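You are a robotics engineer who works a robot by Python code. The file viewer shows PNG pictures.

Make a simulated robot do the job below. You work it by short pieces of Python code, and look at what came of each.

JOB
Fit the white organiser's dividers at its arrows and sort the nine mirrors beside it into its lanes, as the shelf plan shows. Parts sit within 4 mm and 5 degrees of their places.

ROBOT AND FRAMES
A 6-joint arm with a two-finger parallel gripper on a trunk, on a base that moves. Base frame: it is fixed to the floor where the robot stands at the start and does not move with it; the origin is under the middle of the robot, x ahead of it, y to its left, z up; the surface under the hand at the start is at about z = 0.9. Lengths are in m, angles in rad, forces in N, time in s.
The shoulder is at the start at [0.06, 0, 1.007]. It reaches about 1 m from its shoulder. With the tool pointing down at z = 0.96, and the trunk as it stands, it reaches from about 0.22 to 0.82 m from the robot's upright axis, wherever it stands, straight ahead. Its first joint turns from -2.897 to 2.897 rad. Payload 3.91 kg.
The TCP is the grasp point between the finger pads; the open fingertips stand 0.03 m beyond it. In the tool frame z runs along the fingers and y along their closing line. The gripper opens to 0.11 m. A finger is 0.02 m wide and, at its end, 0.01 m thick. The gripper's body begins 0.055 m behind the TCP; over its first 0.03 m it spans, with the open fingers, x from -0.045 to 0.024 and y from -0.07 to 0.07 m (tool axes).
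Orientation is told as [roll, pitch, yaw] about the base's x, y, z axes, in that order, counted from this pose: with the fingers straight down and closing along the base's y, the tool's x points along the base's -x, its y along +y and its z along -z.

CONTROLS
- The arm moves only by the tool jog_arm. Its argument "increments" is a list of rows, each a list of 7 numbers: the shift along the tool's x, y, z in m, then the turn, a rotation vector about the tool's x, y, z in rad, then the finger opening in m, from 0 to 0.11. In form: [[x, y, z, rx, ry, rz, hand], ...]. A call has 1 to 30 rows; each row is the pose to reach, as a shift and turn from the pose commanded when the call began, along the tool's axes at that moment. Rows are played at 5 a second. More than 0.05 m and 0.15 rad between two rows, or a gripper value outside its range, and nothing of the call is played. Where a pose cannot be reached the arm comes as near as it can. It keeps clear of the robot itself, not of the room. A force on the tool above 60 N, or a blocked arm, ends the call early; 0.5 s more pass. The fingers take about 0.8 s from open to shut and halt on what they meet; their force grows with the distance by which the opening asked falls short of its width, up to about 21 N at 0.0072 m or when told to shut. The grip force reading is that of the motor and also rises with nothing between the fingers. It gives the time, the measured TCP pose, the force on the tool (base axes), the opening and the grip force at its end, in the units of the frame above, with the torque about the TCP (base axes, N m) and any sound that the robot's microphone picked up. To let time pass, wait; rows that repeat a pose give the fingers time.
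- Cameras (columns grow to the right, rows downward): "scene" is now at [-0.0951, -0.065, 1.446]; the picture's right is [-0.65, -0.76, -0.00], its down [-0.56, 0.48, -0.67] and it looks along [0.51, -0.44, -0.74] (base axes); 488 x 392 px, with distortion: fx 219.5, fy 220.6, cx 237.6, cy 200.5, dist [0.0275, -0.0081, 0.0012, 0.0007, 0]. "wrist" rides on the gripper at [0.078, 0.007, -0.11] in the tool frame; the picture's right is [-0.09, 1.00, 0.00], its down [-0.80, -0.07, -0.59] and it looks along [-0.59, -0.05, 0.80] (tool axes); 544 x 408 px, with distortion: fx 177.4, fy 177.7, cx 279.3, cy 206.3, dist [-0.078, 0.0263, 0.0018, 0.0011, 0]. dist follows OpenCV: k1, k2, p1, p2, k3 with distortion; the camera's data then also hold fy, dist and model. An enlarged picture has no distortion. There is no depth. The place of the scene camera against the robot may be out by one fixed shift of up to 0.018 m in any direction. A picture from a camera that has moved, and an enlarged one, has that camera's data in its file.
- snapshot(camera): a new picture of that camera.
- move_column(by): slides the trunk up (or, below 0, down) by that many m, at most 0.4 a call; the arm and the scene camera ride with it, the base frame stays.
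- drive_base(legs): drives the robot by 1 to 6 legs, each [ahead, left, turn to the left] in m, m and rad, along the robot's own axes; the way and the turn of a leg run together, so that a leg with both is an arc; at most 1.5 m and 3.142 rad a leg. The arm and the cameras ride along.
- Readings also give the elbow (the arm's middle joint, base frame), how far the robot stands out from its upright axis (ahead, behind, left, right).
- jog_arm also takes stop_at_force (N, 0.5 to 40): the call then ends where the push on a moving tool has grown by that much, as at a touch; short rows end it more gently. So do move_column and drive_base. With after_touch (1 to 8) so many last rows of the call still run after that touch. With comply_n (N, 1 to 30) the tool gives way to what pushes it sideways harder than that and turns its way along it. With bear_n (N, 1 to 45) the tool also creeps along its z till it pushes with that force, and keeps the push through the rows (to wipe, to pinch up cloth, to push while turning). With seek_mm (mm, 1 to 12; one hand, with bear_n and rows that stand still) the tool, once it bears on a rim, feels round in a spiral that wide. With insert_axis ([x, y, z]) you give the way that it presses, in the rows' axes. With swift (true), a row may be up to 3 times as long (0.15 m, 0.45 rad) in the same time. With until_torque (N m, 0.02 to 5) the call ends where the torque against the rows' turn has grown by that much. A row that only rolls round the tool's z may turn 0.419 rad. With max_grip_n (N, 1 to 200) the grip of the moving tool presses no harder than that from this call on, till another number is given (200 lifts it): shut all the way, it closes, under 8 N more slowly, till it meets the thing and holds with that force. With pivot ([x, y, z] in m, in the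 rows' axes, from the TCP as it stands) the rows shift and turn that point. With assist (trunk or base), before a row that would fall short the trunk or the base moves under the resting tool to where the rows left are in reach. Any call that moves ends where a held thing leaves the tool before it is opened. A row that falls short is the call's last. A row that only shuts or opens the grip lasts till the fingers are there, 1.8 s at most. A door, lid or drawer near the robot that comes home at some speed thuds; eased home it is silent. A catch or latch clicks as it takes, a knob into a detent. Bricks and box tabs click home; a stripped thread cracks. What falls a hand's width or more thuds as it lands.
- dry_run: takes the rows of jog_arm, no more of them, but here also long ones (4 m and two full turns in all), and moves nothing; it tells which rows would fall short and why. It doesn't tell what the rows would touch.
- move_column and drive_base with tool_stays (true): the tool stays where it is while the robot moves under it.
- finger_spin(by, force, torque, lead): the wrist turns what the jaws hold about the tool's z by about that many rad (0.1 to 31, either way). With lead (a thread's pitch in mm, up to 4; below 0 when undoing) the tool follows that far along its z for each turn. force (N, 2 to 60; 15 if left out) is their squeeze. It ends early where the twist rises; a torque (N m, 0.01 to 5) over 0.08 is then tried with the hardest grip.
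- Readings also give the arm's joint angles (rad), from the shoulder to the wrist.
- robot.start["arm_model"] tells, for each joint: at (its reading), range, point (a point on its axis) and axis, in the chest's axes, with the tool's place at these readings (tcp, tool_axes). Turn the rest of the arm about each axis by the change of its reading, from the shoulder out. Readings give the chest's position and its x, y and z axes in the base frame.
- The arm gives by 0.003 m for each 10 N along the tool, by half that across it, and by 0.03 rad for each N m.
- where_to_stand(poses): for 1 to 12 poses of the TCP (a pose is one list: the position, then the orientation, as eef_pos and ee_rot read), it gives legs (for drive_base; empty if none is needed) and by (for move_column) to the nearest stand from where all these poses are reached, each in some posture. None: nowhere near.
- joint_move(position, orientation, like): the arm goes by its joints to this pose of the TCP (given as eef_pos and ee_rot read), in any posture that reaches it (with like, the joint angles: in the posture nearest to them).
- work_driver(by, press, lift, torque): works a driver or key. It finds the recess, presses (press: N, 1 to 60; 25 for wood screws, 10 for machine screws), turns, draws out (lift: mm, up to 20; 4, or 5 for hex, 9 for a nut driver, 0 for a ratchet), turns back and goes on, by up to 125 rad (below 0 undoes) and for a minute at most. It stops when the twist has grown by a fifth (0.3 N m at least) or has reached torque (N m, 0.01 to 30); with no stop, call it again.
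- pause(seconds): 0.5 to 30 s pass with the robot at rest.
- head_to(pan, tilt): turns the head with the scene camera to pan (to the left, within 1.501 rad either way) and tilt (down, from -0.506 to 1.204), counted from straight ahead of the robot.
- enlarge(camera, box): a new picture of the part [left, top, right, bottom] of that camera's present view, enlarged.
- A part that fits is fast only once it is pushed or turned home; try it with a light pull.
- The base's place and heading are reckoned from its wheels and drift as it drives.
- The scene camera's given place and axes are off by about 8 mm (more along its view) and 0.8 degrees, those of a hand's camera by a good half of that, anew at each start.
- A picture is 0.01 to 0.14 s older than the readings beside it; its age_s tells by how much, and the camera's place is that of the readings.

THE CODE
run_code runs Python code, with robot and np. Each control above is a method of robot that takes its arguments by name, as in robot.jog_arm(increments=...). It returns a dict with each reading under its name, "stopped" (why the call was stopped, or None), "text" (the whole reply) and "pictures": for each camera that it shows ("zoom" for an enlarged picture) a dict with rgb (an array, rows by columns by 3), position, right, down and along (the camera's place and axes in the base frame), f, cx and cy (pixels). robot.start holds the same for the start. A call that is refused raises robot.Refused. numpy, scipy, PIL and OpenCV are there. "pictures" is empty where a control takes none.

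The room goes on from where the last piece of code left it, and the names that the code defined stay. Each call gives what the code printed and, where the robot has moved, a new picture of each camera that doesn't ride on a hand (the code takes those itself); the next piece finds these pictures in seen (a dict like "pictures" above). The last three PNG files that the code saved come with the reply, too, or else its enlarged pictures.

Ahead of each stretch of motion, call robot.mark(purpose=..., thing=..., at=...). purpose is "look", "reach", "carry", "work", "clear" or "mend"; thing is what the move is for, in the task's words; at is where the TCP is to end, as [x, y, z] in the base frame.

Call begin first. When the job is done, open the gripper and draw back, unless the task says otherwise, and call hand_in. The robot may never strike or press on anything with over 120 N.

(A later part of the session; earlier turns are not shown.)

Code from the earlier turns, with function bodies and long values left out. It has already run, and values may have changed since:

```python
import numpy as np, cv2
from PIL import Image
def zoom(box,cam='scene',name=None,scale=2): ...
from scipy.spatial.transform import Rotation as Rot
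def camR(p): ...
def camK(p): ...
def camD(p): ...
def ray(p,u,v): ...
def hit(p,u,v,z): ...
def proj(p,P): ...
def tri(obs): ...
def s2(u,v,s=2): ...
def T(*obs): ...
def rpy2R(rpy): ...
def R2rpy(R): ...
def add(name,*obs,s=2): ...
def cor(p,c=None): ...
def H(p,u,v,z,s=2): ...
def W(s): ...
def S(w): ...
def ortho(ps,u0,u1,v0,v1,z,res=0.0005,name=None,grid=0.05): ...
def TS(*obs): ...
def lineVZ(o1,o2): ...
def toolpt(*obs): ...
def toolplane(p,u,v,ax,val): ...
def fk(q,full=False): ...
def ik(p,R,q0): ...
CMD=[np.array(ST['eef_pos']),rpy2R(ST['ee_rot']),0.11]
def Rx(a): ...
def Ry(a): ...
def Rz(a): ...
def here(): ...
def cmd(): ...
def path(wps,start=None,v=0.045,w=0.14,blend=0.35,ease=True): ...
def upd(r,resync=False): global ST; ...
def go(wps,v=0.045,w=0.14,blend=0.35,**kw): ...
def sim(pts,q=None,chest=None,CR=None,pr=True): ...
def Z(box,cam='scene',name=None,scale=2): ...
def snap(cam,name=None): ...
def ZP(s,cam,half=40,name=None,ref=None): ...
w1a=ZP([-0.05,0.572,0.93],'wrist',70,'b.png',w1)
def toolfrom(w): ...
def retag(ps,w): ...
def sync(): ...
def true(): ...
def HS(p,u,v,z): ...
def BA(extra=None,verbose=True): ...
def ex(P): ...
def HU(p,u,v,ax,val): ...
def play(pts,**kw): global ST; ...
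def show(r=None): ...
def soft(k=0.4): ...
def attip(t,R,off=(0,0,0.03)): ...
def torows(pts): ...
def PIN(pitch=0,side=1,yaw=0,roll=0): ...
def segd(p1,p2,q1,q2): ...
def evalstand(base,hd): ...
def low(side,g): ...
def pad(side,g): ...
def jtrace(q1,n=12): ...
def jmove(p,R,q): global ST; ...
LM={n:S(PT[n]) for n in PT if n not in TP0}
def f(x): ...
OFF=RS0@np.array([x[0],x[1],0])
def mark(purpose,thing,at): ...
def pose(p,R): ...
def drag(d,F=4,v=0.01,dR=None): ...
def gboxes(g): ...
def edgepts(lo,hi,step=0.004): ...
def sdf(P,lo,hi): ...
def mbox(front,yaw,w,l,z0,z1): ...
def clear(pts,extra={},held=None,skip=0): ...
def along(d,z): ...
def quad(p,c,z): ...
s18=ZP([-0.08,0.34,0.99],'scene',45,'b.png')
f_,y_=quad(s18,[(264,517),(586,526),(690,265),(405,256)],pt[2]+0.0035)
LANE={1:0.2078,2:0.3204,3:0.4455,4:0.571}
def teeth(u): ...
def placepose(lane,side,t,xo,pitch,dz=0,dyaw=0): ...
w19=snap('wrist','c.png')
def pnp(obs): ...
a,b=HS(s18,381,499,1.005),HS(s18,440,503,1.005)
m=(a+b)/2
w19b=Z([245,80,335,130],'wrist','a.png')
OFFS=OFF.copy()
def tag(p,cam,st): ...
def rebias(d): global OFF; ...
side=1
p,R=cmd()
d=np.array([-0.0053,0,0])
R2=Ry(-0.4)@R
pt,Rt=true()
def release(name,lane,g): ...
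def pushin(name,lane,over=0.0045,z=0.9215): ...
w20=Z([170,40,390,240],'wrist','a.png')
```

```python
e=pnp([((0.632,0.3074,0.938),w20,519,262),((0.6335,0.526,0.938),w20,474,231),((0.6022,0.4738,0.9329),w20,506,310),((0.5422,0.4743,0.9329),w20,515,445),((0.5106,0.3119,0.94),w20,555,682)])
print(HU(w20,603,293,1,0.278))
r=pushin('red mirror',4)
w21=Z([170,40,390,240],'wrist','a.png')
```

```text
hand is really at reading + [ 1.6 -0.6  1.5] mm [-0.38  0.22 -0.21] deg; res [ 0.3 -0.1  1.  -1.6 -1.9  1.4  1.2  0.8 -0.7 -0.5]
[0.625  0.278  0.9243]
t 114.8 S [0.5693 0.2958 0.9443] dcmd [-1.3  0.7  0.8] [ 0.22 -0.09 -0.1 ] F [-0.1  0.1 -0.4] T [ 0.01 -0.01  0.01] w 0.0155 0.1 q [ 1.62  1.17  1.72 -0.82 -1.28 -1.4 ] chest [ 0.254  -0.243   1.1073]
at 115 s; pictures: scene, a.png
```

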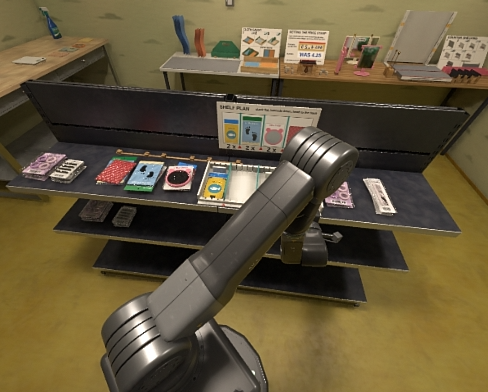

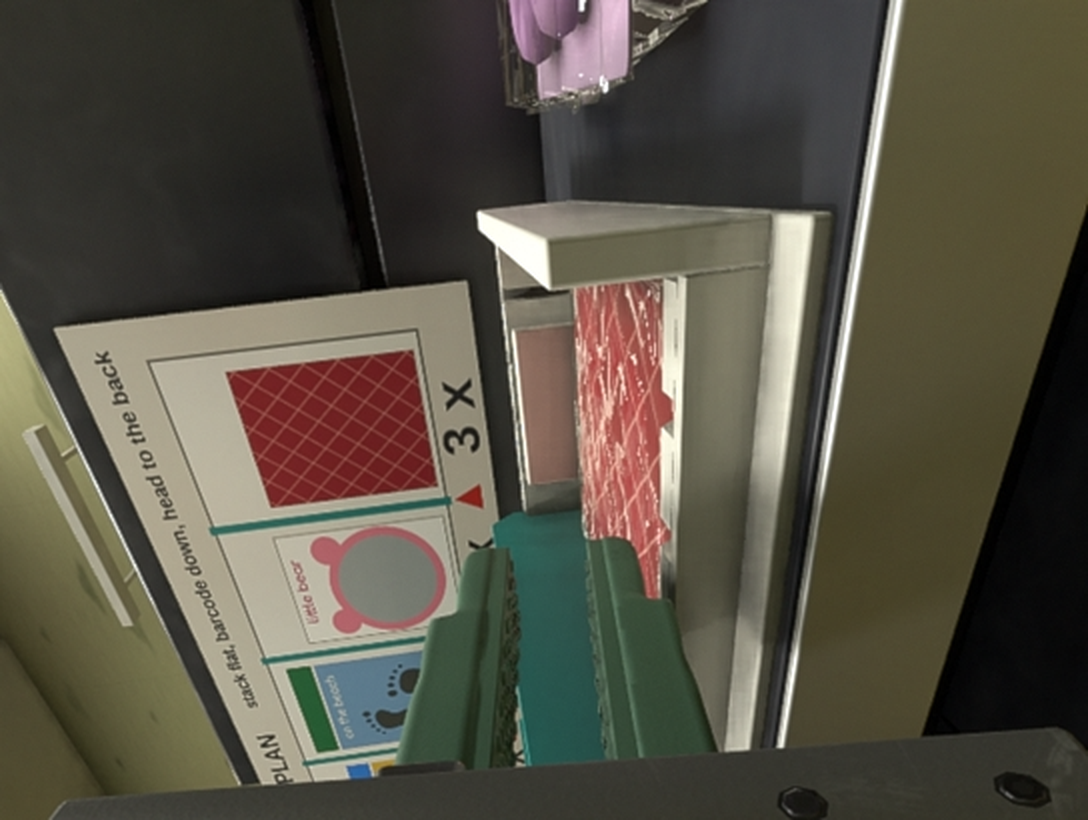

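```python
def toabove(name,pt,yaw,ztop,g=0.02,h=0.018):
    p,R=cmd(); R2=PIN(25,side,yaw); pe=attip([pt[0],pt[1],ztop+h],R2,low(side,g))
    pts=path([(p+[-0.003,-0.03,0.045],R,g),(pe+[0.06,-0.05,0.045],PIN(22,side,yaw),g),(pe,R2,g,0.7)])
    sim(pts); c_=clear(pts,skip=1); assert c_>0.004
    mark('reach',name,pe-[0,0,h]); return play(pts)
def touch(depth=0.028,F=2.5):
    p,R=cmd(); r=go([(p+[0,0,-depth],R,CMD[2])],v=0.004,stop_at_force=F)
    p,Rt=true(); print('low corner',p+Rt@low(side,CMD[2])); return r
fc=np.array([0.0545,0.3495]); yaw=8.8; ax=Rz(yaw)@[0,1,0]
r=toabove('bear mirror',along(0.075,0),6,0.93)
w22=snap('wrist','c.png'); s22=snap('scene'); s22a=ZP([0.05,0.42,0.93],'scene',40,'a.png',s22); s22b=ZP([0.52,0.40,0.92],'scene',38,'b.png',s22)
```

```text
n 16 min [ 0.38  0.78  1.62 -0.85 -1.28 -1.93  0.  ] max [ 1.64  1.13  2.07  0.59 -0.58 -1.39  0.  ] step [0.13 0.08 0.08 0.13 0.09 0.07 0.  ]
clear {'d2': (np.float64(18.7), 2)}
t 119.1 S [0.0453 0.4056 0.9799] dcmd [0.3 0.4 0.6] [0.35 0.15 0.1 ] F [-0.3  0.6 -0.4] T [ 0.02 -0.01 -0.03] w 0.0195 0.0 q [ 0.38  0.9   1.64  0.57 -0.6  -1.91] chest [ 0.2518 -0.2426  1.1064]
at 119 s; pictures: scene, c.png, a.png, b.png
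```

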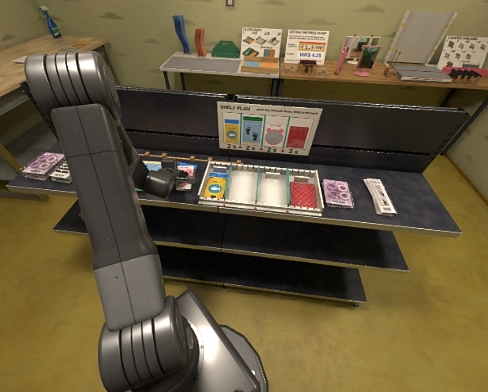

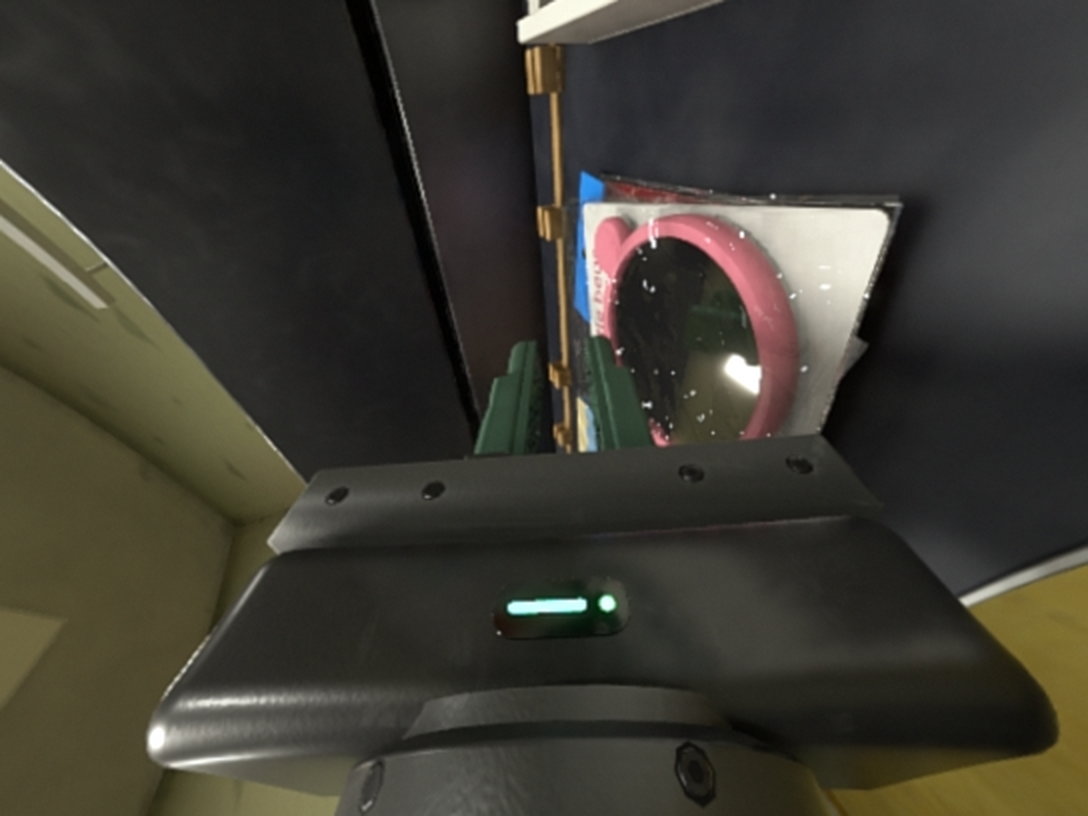

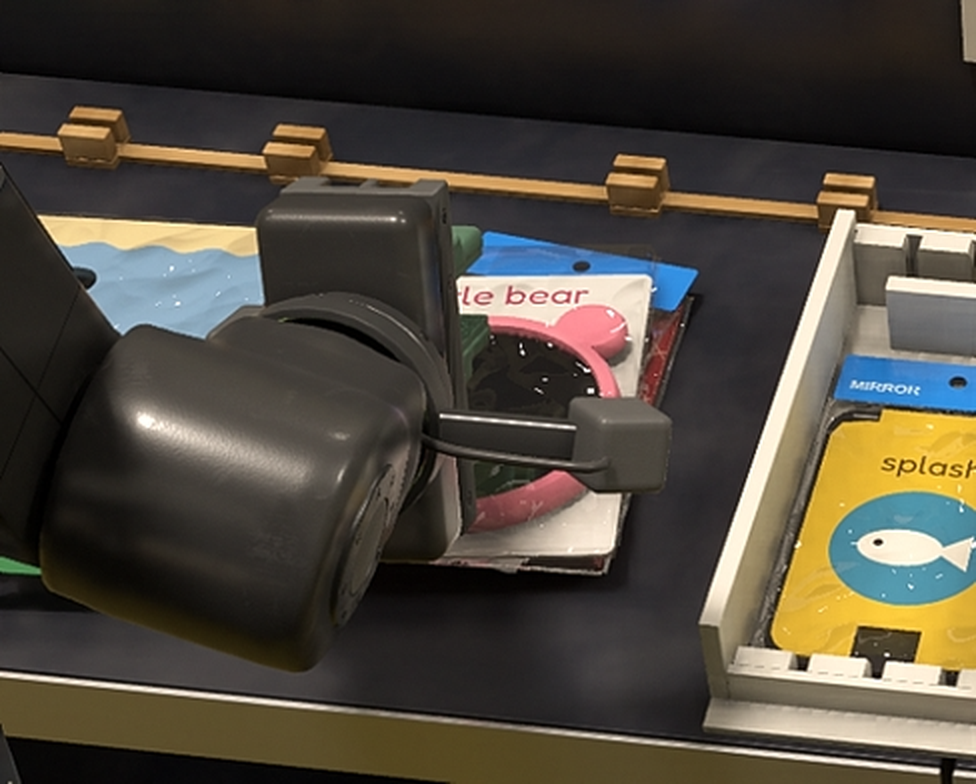

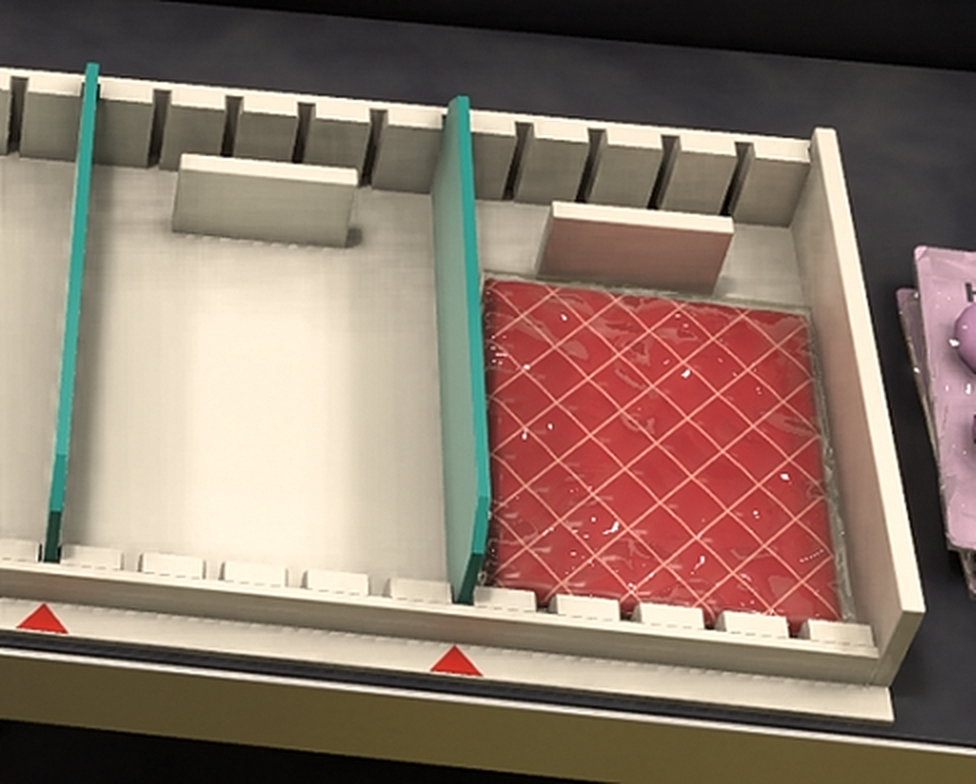

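```python
print('red in lane',HS(s22b,487,279,0.909),HS(s22b,806,317,0.909),HS(s22b,492,585,0.909),HS(s22b,839,618,0.909),'stop',HS(s22b,552,215,0.9328),HS(s22b,734,231,0.9328))
e=pnp([(LM['bearFR'],w22,891,210),(LM['bearBR'],w22,583,203),(LM['hdrC_R'],w22,581,171),((0.1545,0.529,0.938),w22,519,44)])
r=touch()
p,R=cmd()
mark('work','slide the bear mirror forward',p+[0.005,-0.043,0])
r=drag(np.array([0.005,-0.043,0]))
w23=snap('wrist','a.png'); s23a=ZP([0.05,0.42,0.93],'scene',40,'b.png',s22)
```

```text
red in lane [0.5245 0.4667 0.909 ] [0.6311 0.4619 0.909 ] [0.5194 0.3274 0.909 ] [0.6247 0.3275 0.909 ] stop [0.542  0.475  0.9328] [0.6024 0.475  0.9328]
hand is really at reading + [-1.  -0.6 -0.1] mm [-0.07  0.18 -0.04] deg; res [-0.1 -0.1 -0.2  0.3 -0.   0.5  0.3 -0.5]
t 121.1 S [0.0448 0.4059 0.963 ] dcmd [-0.2  0.7 -0. ] [0.37 0.19 0.17] F [-0.2 -0.6  1.8] T [ 0.02 -0.03  0.02] w 0.0194 0.1 q [ 0.38  0.94  1.64  0.54 -0.63 -1.87] chest [ 0.2519 -0.2426  1.1064]
    ["stopped in row 8: the force on the tool changed by as much as was asked; the commanded pose now lies on the row's line, as far along as the tool got"]
low corner [0.0427 0.4245 0.9318]
t 122.7 S [0.0516 0.3615 0.9625] dcmd [ 1.7 -0.6 -0.5] [0.36 0.13 0.2 ] F [-0.7  0.4  3.4] T [0.09 0.01 0.05] w 0.0185 0.2 q [ 0.35  0.91  1.77  0.52 -0.72 -1.82] chest [ 0.2518 -0.2428  1.1064]
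at 123 s; pictures: scene, a.png, b.png
```

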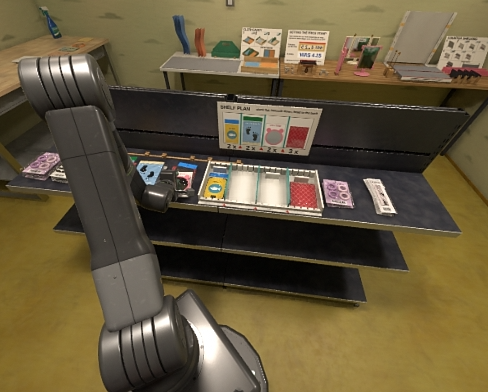

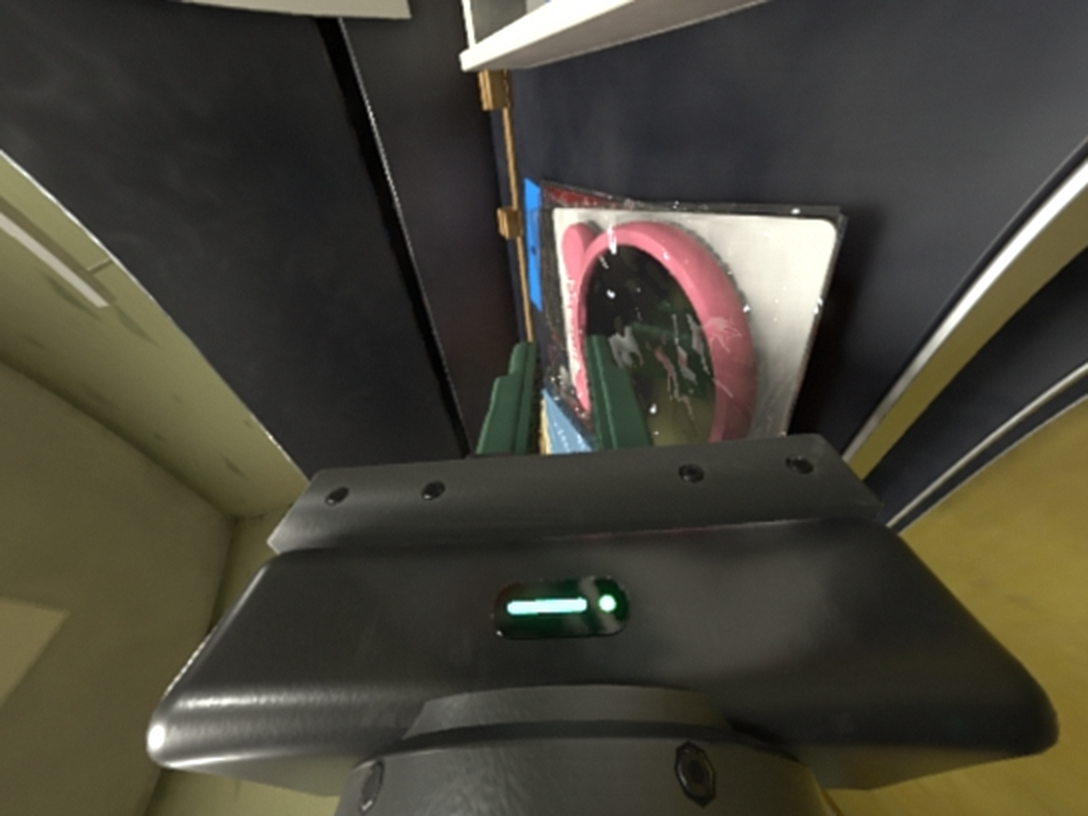

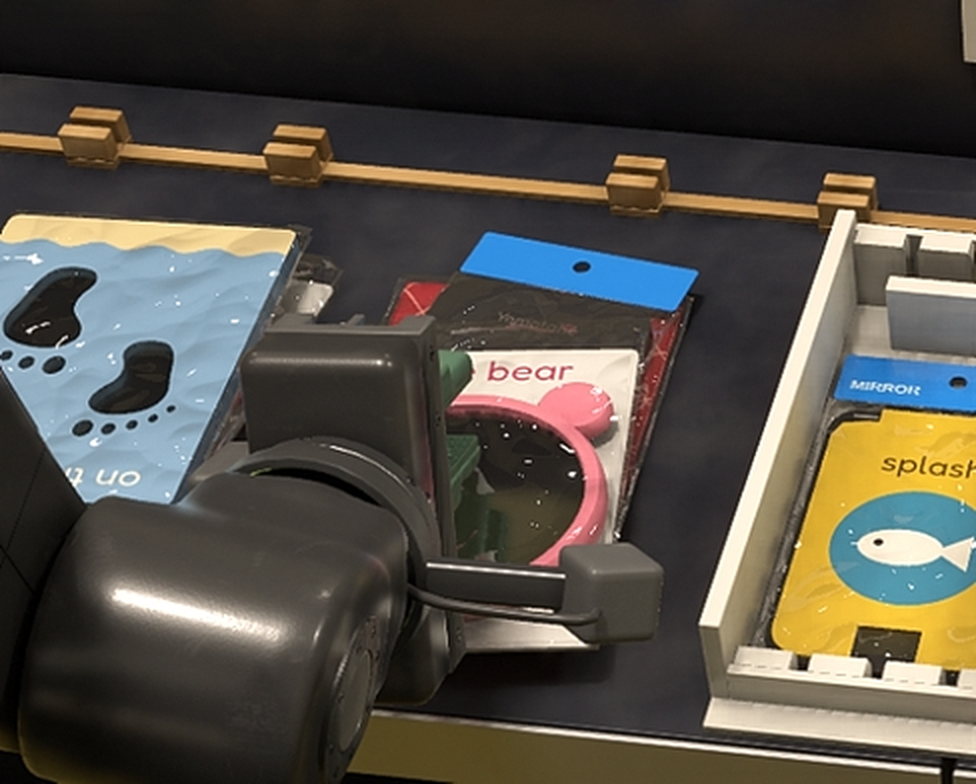

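```python
def tofront(name,zmid,ztop,g,w=0.116,l=0.156,pitch=0,t=0.009):
    p,R=cmd(); R8=PIN(10,side,yaw); RH=PIN(pitch,side,yaw)
    pts=path([(p+[0,-0.008,0.011],R,g),(attip(along(-0.016,ztop+0.011),R8,low(side,g)),R8,g),(attip(along(-0.016,zmid),RH),RH,g,0.6)],v=0.035)
    sim(pts); c_=clear(pts,{'m':mbox(fc,yaw,w,l,zmid-t/2,zmid+t/2)},skip=1); assert c_>0.003
    mark('reach',name,attip(along(0.025,zmid),RH)); return play(pts)
fc=np.array([0.0545+0.0063,0.3495-0.0435-0.003])
r=tofront('bear mirror',0.925,0.932,0.024,t=0.015)
w24=snap('wrist'); w24a=Z([190,80,370,240],'wrist','a.png'); s24=ZP([0.05,0.36,0.93],'scene',40,'b.png')
```

```text
n 7 min [ 0.22  0.89  1.77  0.44 -1.69 -1.84  0.  ] max [ 0.33  1.3   2.04  0.56 -0.71 -1.51  0.  ] step [0.03 0.11 0.11 0.07 0.22 0.1  0.  ]
clear {'shelf': (np.float64(4.5), 6), 'm': (np.float64(8.5), 1)}
t 124.6 S [0.0668 0.2579 0.9243] dcmd [-1.1  0.4 -0.7] [ 0.1  -0.11  0.12] F [ 0.  -0.1 -0.7] T [0.02 0.01 0.01] w 0.0235 0.0 q [ 0.22  1.3   1.99  0.46 -1.71 -1.5 ] chest [ 0.2516 -0.2428  1.1064]
at 125 s; pictures: scene, a.png, b.png
```

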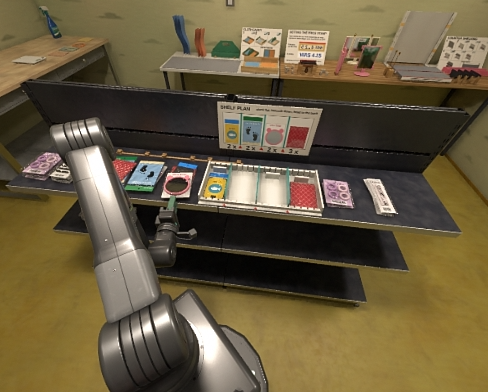

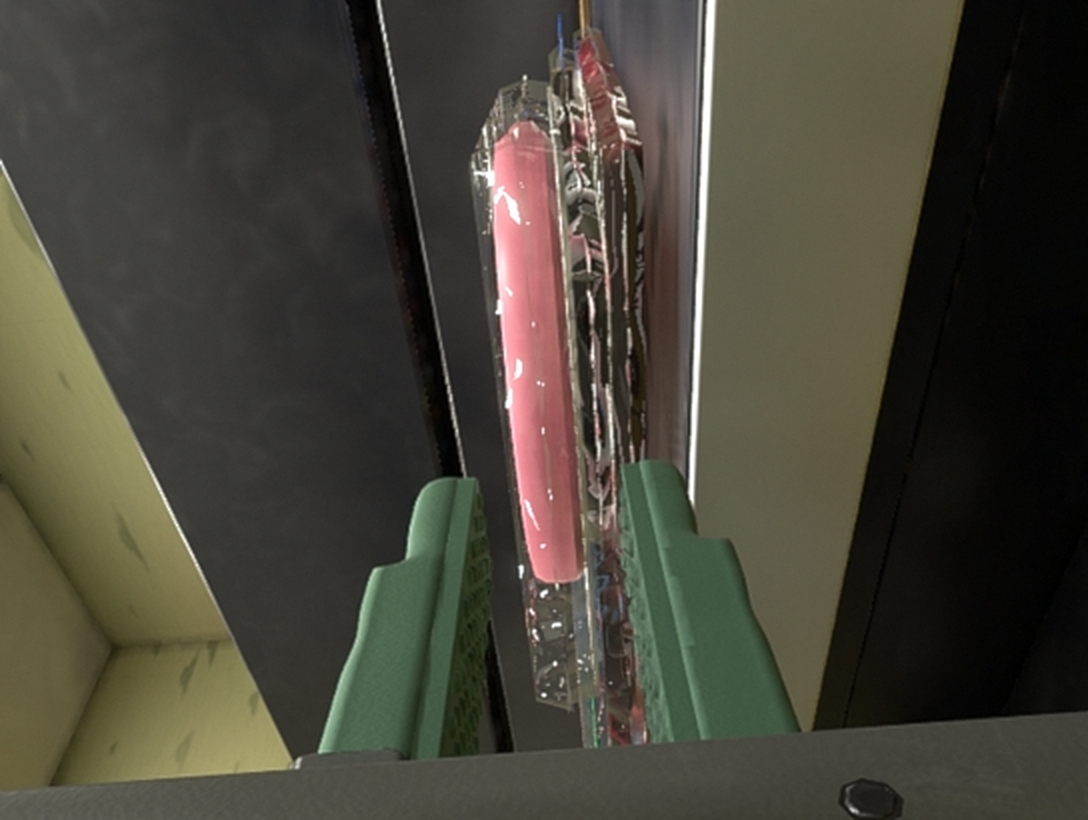

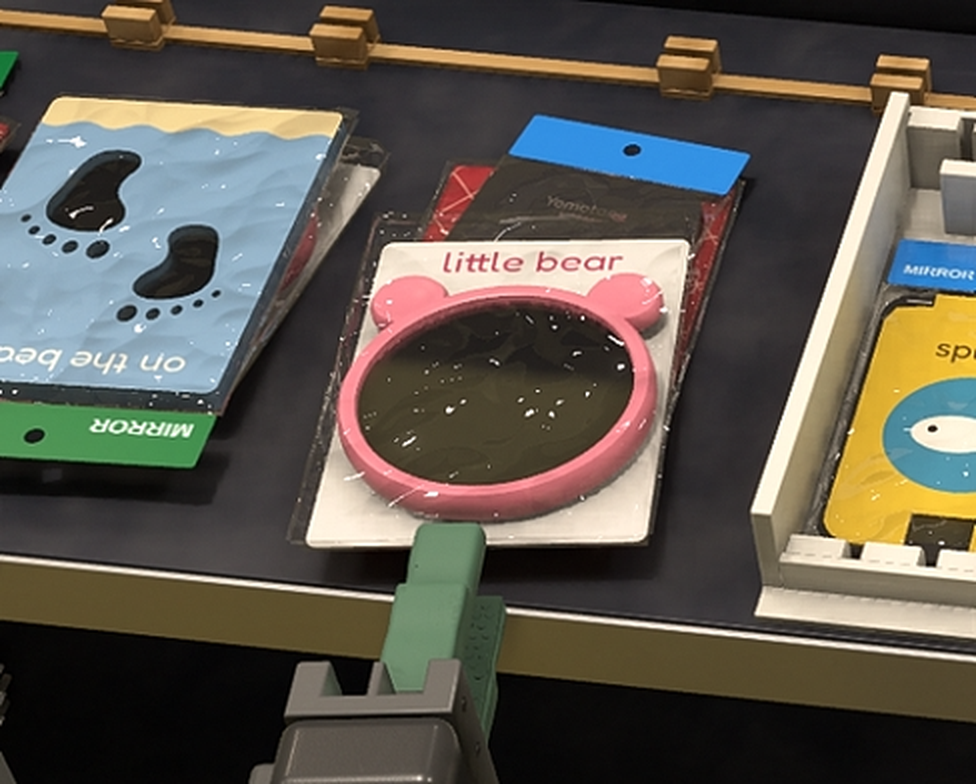

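```python
f_,yaw=quad(s24,[(305,546),(647,542),(689,240),(381,241)],0.9175)
pt,Rt=true(); print('scene in tool',Rt.T@(f_-pt)); print('finger',(HS(s24,422,523,0.9468)+HS(s24,478,526,0.9468))/2,pt+Rt@[0,-.022,.027])
print('wrist card',toolplane(w24a,563,160,2,0.049),toolplane(w24a,582,520,2,0.049),'top',toolplane(w24a,475,165,2,0.047),toolplane(w24a,517,520,2,0.047),'far',toolplane(w24a,548,88,2,0.2))
```

```text
front [0.0605 0.304  0.9175] yaw 9.02 8.12 len 0.1504 wid 0.1108
scene in tool [0.0009 0.0069 0.0464]
finger [0.0634 0.2854 0.9468] [0.0625 0.2846 0.9463]
wrist card [0.0549 0.0065 0.049 ] [-0.0104  0.0052  0.049 ] top [ 0.0558 -0.0076  0.047 ] [-0.0081 -0.008   0.047 ] far [0.0555 0.0055 0.2   ]
at 125 s; pictures: none, as the robot has not moved
```

```python
p,R=cmd()
r=go([(p+R[:,2]*0.040+[0,0,0.0015],R,0.024)],v=0.015)
p,R=cmd(); r=play([(p+[0,0,-0.0005],R,0.0)])
t=r['width']; assert 0.008<t<0.02
p,R=cmd()
ph,Rh=placepose(3,1,t,0.0,7,0.052)
mark('carry','bear mirror to lane 3',ph-[0,0,0.052])
pts=path([(p+[0,-0.002,0.03],R,0,0.5),(p+[0.015,-0.012,0.075],R,0),(ph+[-0.02,0,0.025],Rh,0),(ph,Rh,0,0.4)])
sim(pts); c_=clear(pts,held=([-.058,-.008,.003],[.058,.008,.16]),skip=1); assert c_>0.003
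r=play(pts)
w25=snap('wrist','c.png'); w25a=Z([190,60,370,230],'wrist','a.png'); s25=ZP([0.47,0.36,0.95],'scene',50,'b.png')
```

```text
t 125.6 S [0.0619 0.2939 0.9259] dcmd [ 0.2 -3.2 -0.6] [-0.14 -0.12 -0.06] F [ 1.6 -7.1 -1.9] T [-0.18 -0.01 -0.11] w 0.0242 0.9 q [ 0.27  1.26  1.92  0.4  -1.6  -1.56] chest [ 0.2515 -0.2438  1.1072]
t 126.4 S [0.0613 0.2955 0.9249] dcmd [-0.4 -1.6 -1.1] [ 0.23 -0.1  -0.01] F [-0.3 -0.2  1.1] T [-0.05  0.02 -0.03] w 0.014 20.6 q [ 0.27  1.27  1.91  0.4  -1.61 -1.56] chest [ 0.2515 -0.2427  1.1078]
n 13 min [ 0.27  0.98  1.91 -0.56 -1.58 -1.59  0.  ] max [ 1.39  1.23  2.17  0.4  -1.37 -1.52  0.  ] step [0.15 0.1  0.08 0.13 0.06 0.02 0.  ]
clear {'d1': (np.float64(3.9), 12), 'd2': (np.float64(3.7), 12)}
t 130.1 S [0.4455 0.2735 0.9817] dcmd [ 0.2  0.3 -1. ] [0.12 0.19 0.12] F [-0.2  0.6 -0.7] T [-0.09  0.    0.  ] w 0.014 21.1 q [ 1.4   1.04  2.04 -0.57 -1.4  -1.53] chest [ 0.2536 -0.2415  1.1076]
at 130 s; pictures: scene, c.png, a.png, b.png
```

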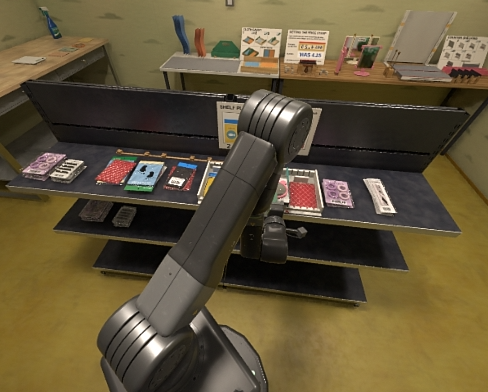

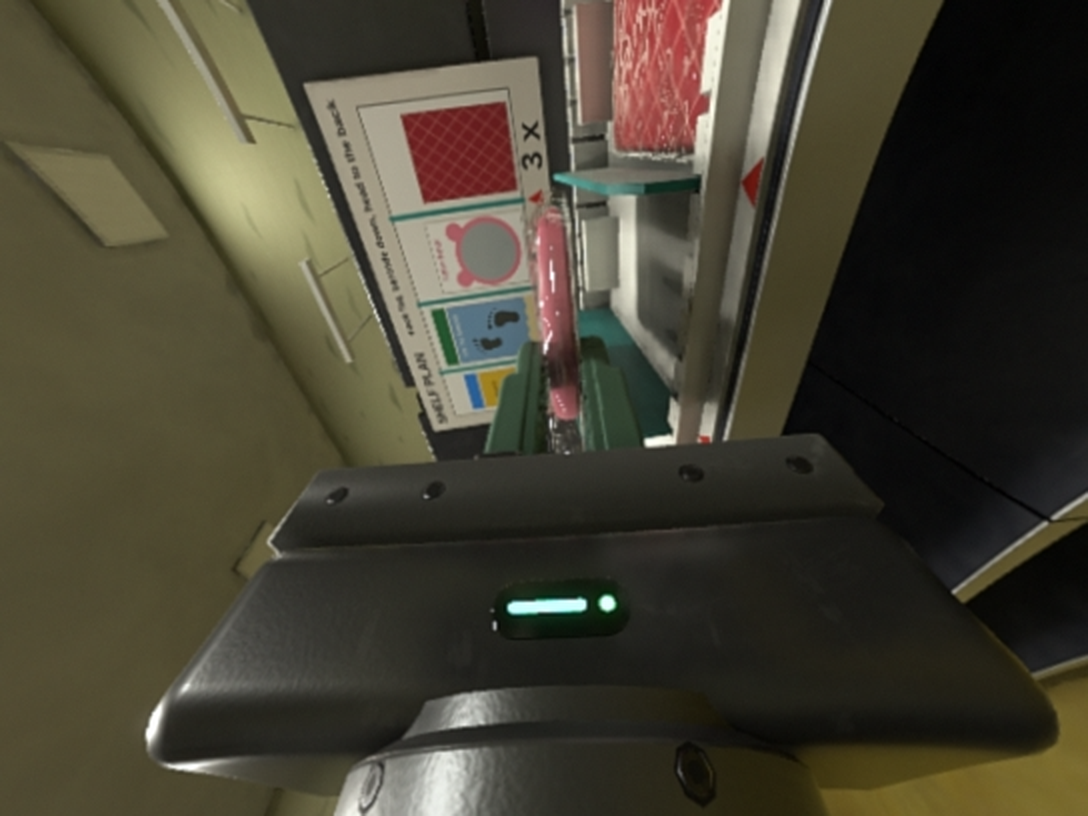

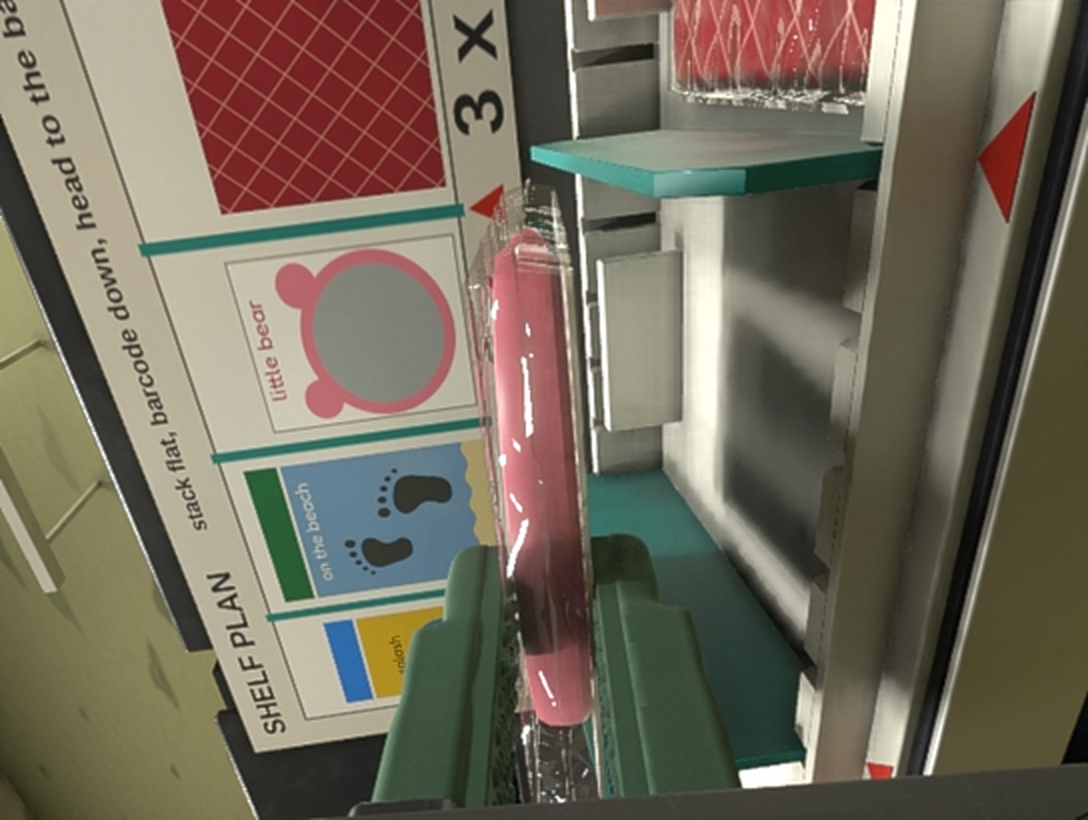

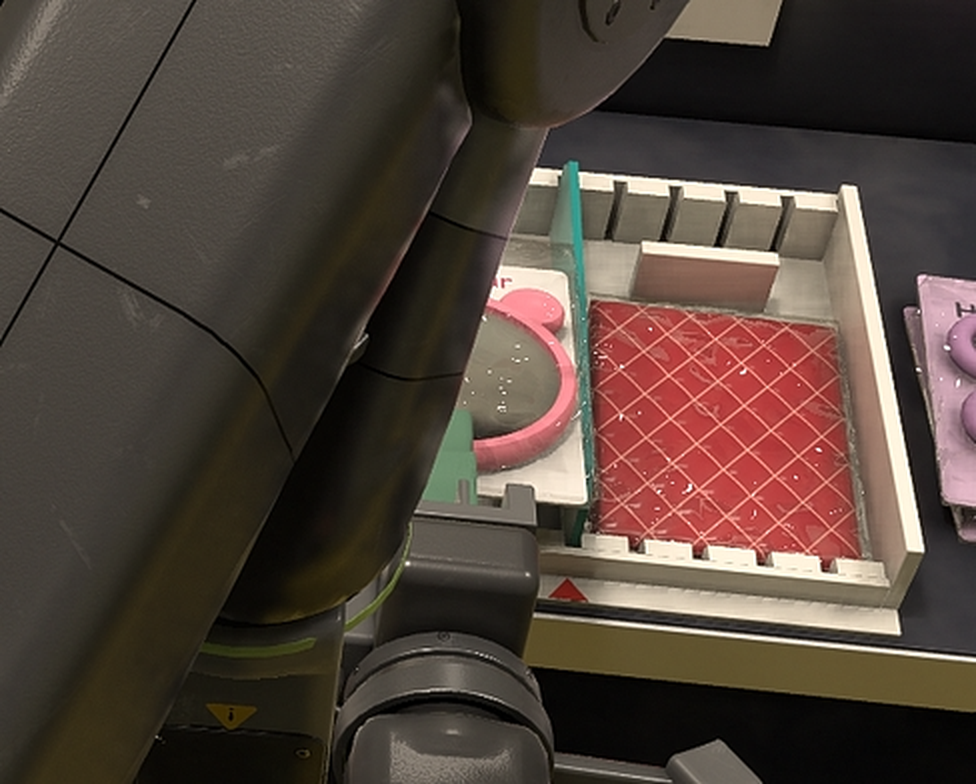

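```python
e=pnp([((0.5065,0.324,0.9518),w25a,657,196),((0.5078,0.5095,0.9518),w25a,533,158),(LM['ar3R'],w25a,1035,91),(LM['ar3L'],w25a,1008,225),(LM['stop3Rf'],w25a,605,260),(LM['stop3Lf'],w25a,612,431)])
def real(p,X,e):
    o=S(cor(p)['position']); Y=S(p['tp']+p['tR']@X); return o+e[:3]+Rot.from_rotvec(e[3:]).apply(Y-o)
a,b=toolplane(w25a,571,258,2,0.008),toolplane(w25a,553,191,2,0.158); print(a,b,real(w25a,a,e),real(w25a,b,e))
print('scene',HS(s25,587,506,0.9742),HS(s25,567,272,0.956))
def lanec(l,v): return {1:0.2078,2:0.3204,3:0.4455,4:0.5713}[l]+(v-0.315)*0.0082
print('want right edge',lanec(3,0.28)+0.0553,lanec(3,0.43)+0.0553)
print('red left edge',HS(w25a,677,90,0.909)+e[:3],HS(w25a,865,92,0.909)+e[:3])
```

```text
hand is really at reading + [ 0.1 -0.1 -0.1] mm [ 0.02 -0.12  0.  ] deg; res [-0.3  0.5  0.2  0.4  0.3 -0.   0.1 -0.4 -0.3 -0.1 -0.  -0.4]
[0.0591 0.0071 0.008 ] [0.0562 0.0067 0.158 ] [0.5047 0.2802 0.9734] [0.5026 0.4292 0.956 ]
scene [0.5015 0.2816 0.9742] [0.5034 0.4308 0.956 ]
want right edge 0.500513 0.501743
red left edge [0.5221 0.4733 0.9089] [0.5176 0.3394 0.9089]
at 130 s; pictures: none, as the robot has not moved
```

```python
def lay(du,dyaw=0,depth=0.058,dv=0):
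    p,R=cmd(); d=np.array([du,dv,0]); R2=Rz(dyaw)@R
    r=go([(p+d+[0,0,-0.003],R2,0,0.5),(p+d+[0,0,-depth],R2,0)],v=0.008,stop_at_force=3)
    pt,Rt=true(); tip=pt+Rt@pad(side,r['width']); print('pad tip',tip); return tip
tip=lay(-0.0013)
if tip[2]<0.924:
    r=release('bear mirror',3,0.021)
w26=Z([170,40,390,240],'wrist','a.png'); s26=ZP([0.47,0.36,0.95],'scene',50,'b.png')
```

```text
t 133.2 S [0.4441 0.2736 0.931 ] dcmd [ 0.1  0.3 -0. ] [0.16 0.2  0.07] F [ 0.   0.  -1.1] T [-0.01  0.01  0.  ] w 0.014 21.1 q [ 1.4   1.18  1.99 -0.56 -1.47 -1.58] chest [ 0.2537 -0.2415  1.1075]
    ["stopped in row 9: the force on the tool changed by as much as was asked; the commanded pose now lies on the row's line, as far along as the tool got"]
pad tip [0.4442 0.3025 0.9205]
t 134.0 S [0.4438 0.2733 0.9309] dcmd [-0.1  0.1 -0.1] [0.12 0.25 0.07] F [ 0.3 -0.2  0.3] T [ 0.01 -0.01 -0.02] w 0.021 0.1 q [ 1.4   1.18  1.99 -0.56 -1.47 -1.58] chest [ 0.2537 -0.2415  1.1076]
t 135.4 S [0.4462 0.2366 0.9456] dcmd [ 1.   0.6 -0.4] [0.15 0.2  0.03] F [0.5 0.4 0.1] T [-0.03 -0.01 -0.02] w 0.021 0.0 q [ 1.47  1.14  2.08 -0.63 -1.52 -1.62] chest [ 0.2538 -0.2418  1.1076]
at 135 s; pictures: scene, a.png, b.png
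```

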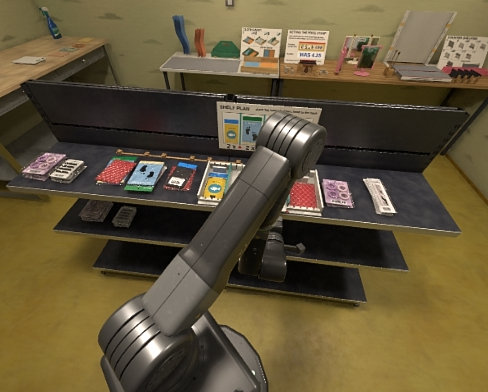

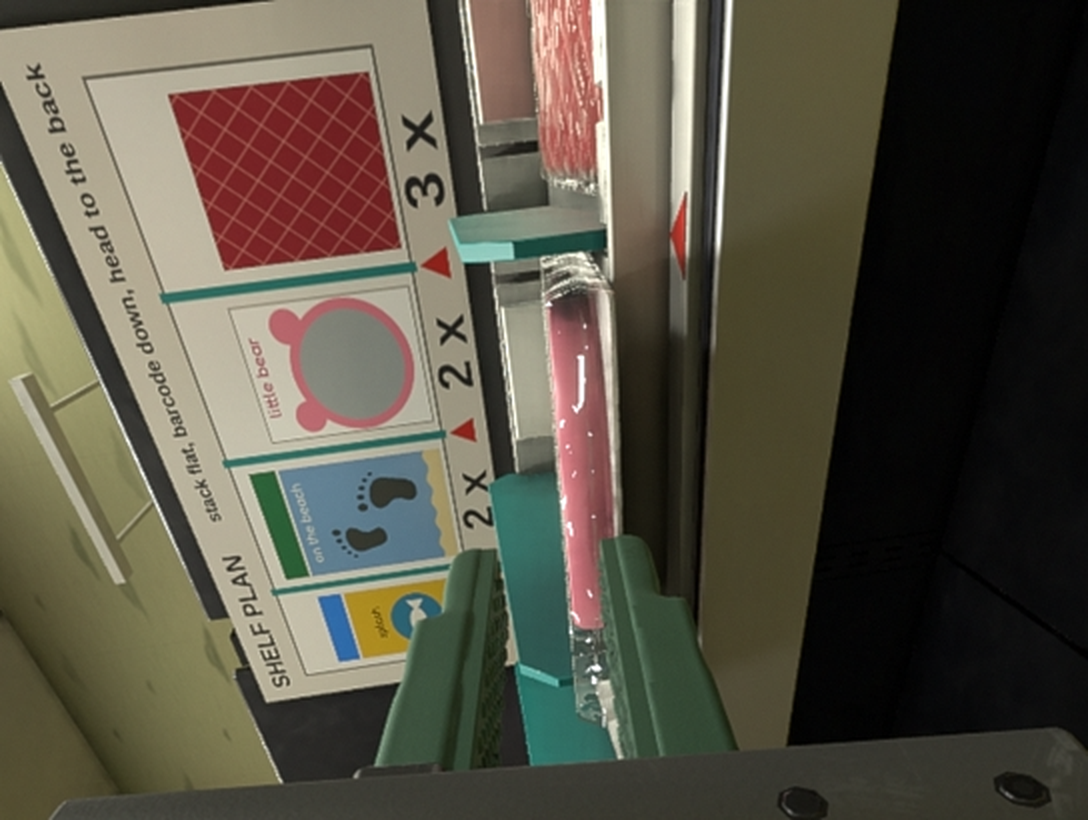

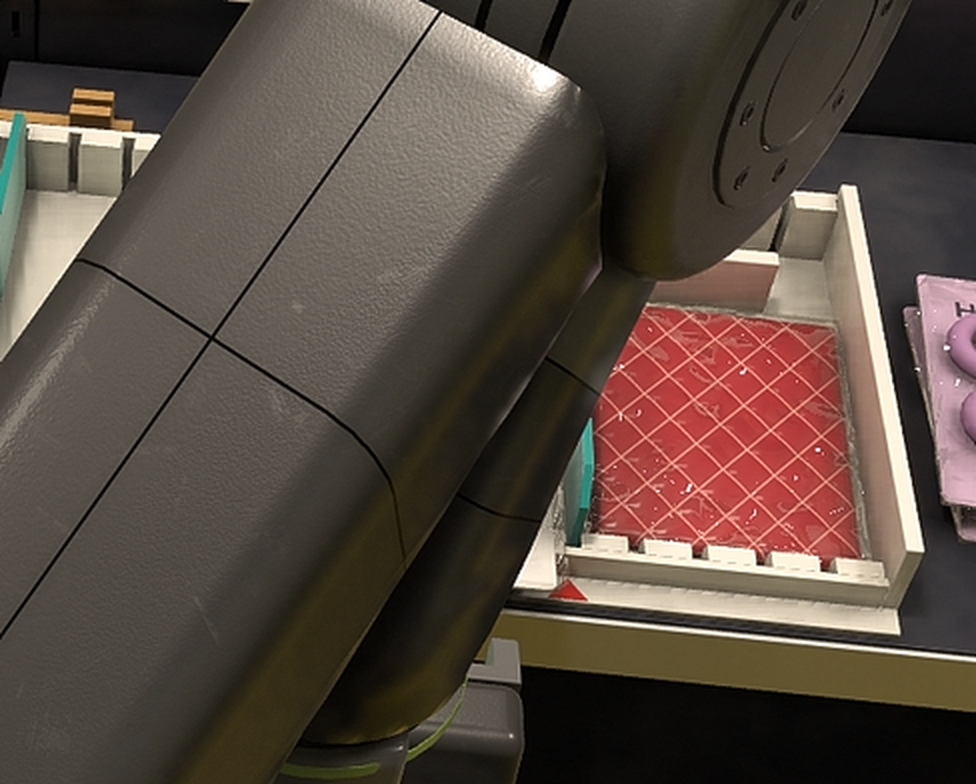

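```python
CMD[0]+=W([0.0008,0,0])
r=pushin('bear mirror',3,0.0048,0.922)
w27=Z([170,40,390,240],'wrist','a.png')
if not r['stopped']:
    fc=np.array([0.034,0.368]); yaw=-8.3; ax=Rz(yaw)@[0,1,0]
    r=toabove('face-down splash mirror',along(0.05,0),-8.3,0.917)
    w28=snap('wrist','c.png'); s28=snap('scene'); s28b=ZP([0.52,0.40,0.92],'scene',38,'b.png',s28)
```

```text
t 138.3 S [0.4445 0.297  0.9442] dcmd [-0.8  0.2 -2.3] [0.09 0.23 0.13] F [-0.4 -0.6 -0.5] T [ 0.01 -0.02 -0.01] w 0.021 0.0 q [ 1.36  1.14  1.95 -0.53 -1.4  -1.54] chest [ 0.2535 -0.2414  1.1076]
n 13 min [ 0.32  0.8   1.52 -0.53 -1.4  -2.22  0.  ] max [ 1.37  1.09  2.11  1.08 -0.68 -1.54  0.  ] step [0.16 0.08 0.09 0.19 0.11 0.15 0.  ]
clear {'d1': (np.float64(18.4), 2)}
t 142.0 S [0.0366 0.4011 0.9647] dcmd [-2.   2.  -1.6] [0.19 0.03 0.29] F [-1.1  0.2  0.2] T [-0.    0.01  0.01] w 0.021 0.0 q [ 0.32  0.94  1.54  1.06 -0.68 -2.21] chest [ 0.2525 -0.243   1.1065]
at 142 s; pictures: scene, a.png, c.png, b.png
```

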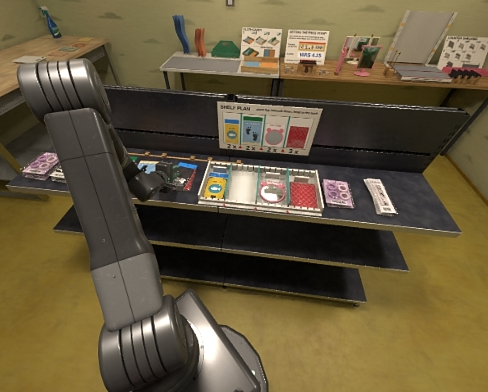

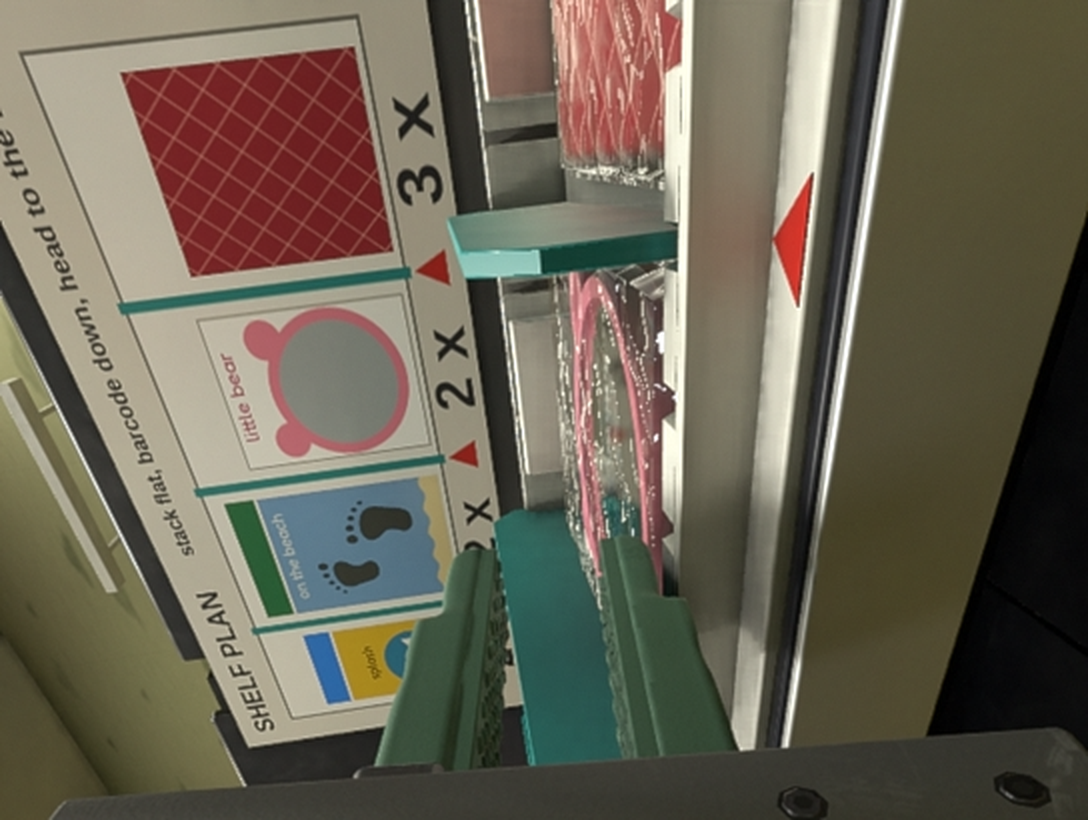

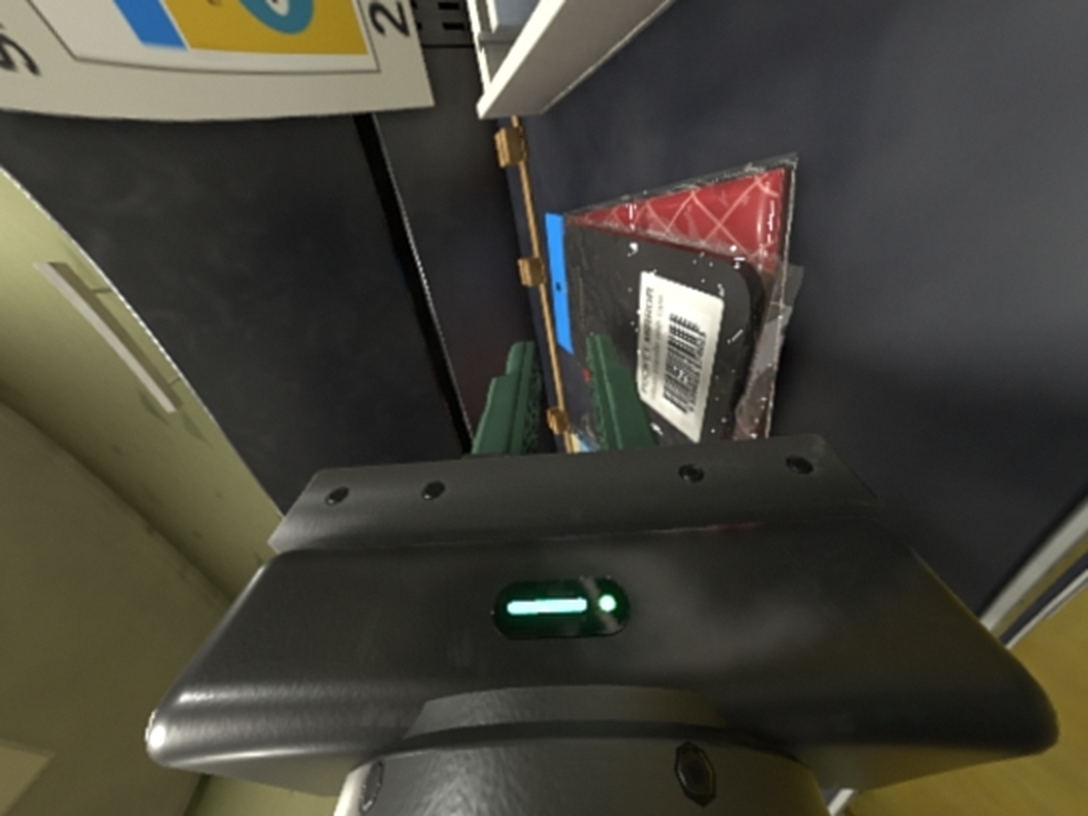

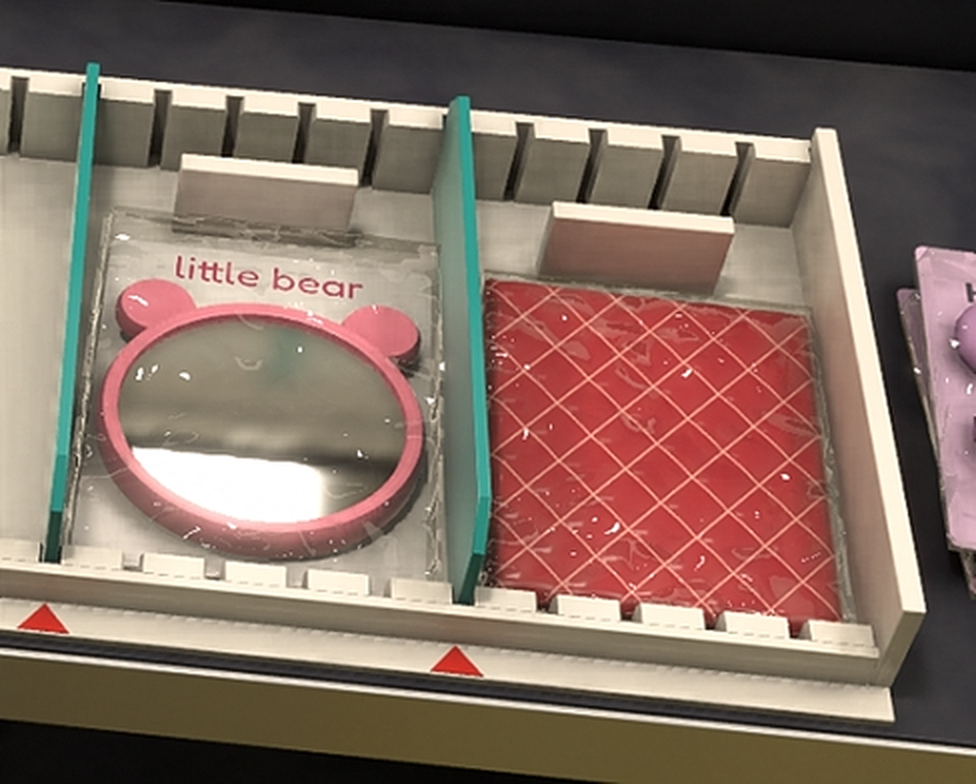

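```python
w28a=Z([355,65,425,118],'wrist','a.png'); 
w28b=Z([260,60,440,230],'wrist')
ortho([w28b],-0.04,0.13,0.33,0.54,0.916,0.00025,'b.png',0.01);
Image.fromarray(w1a['rgb'][0:90,430:544]).resize((912,720),Image.LANCZOS).save('c.png')
```

```text
at 142 s; pictures: a.png, b.png, c.png
```

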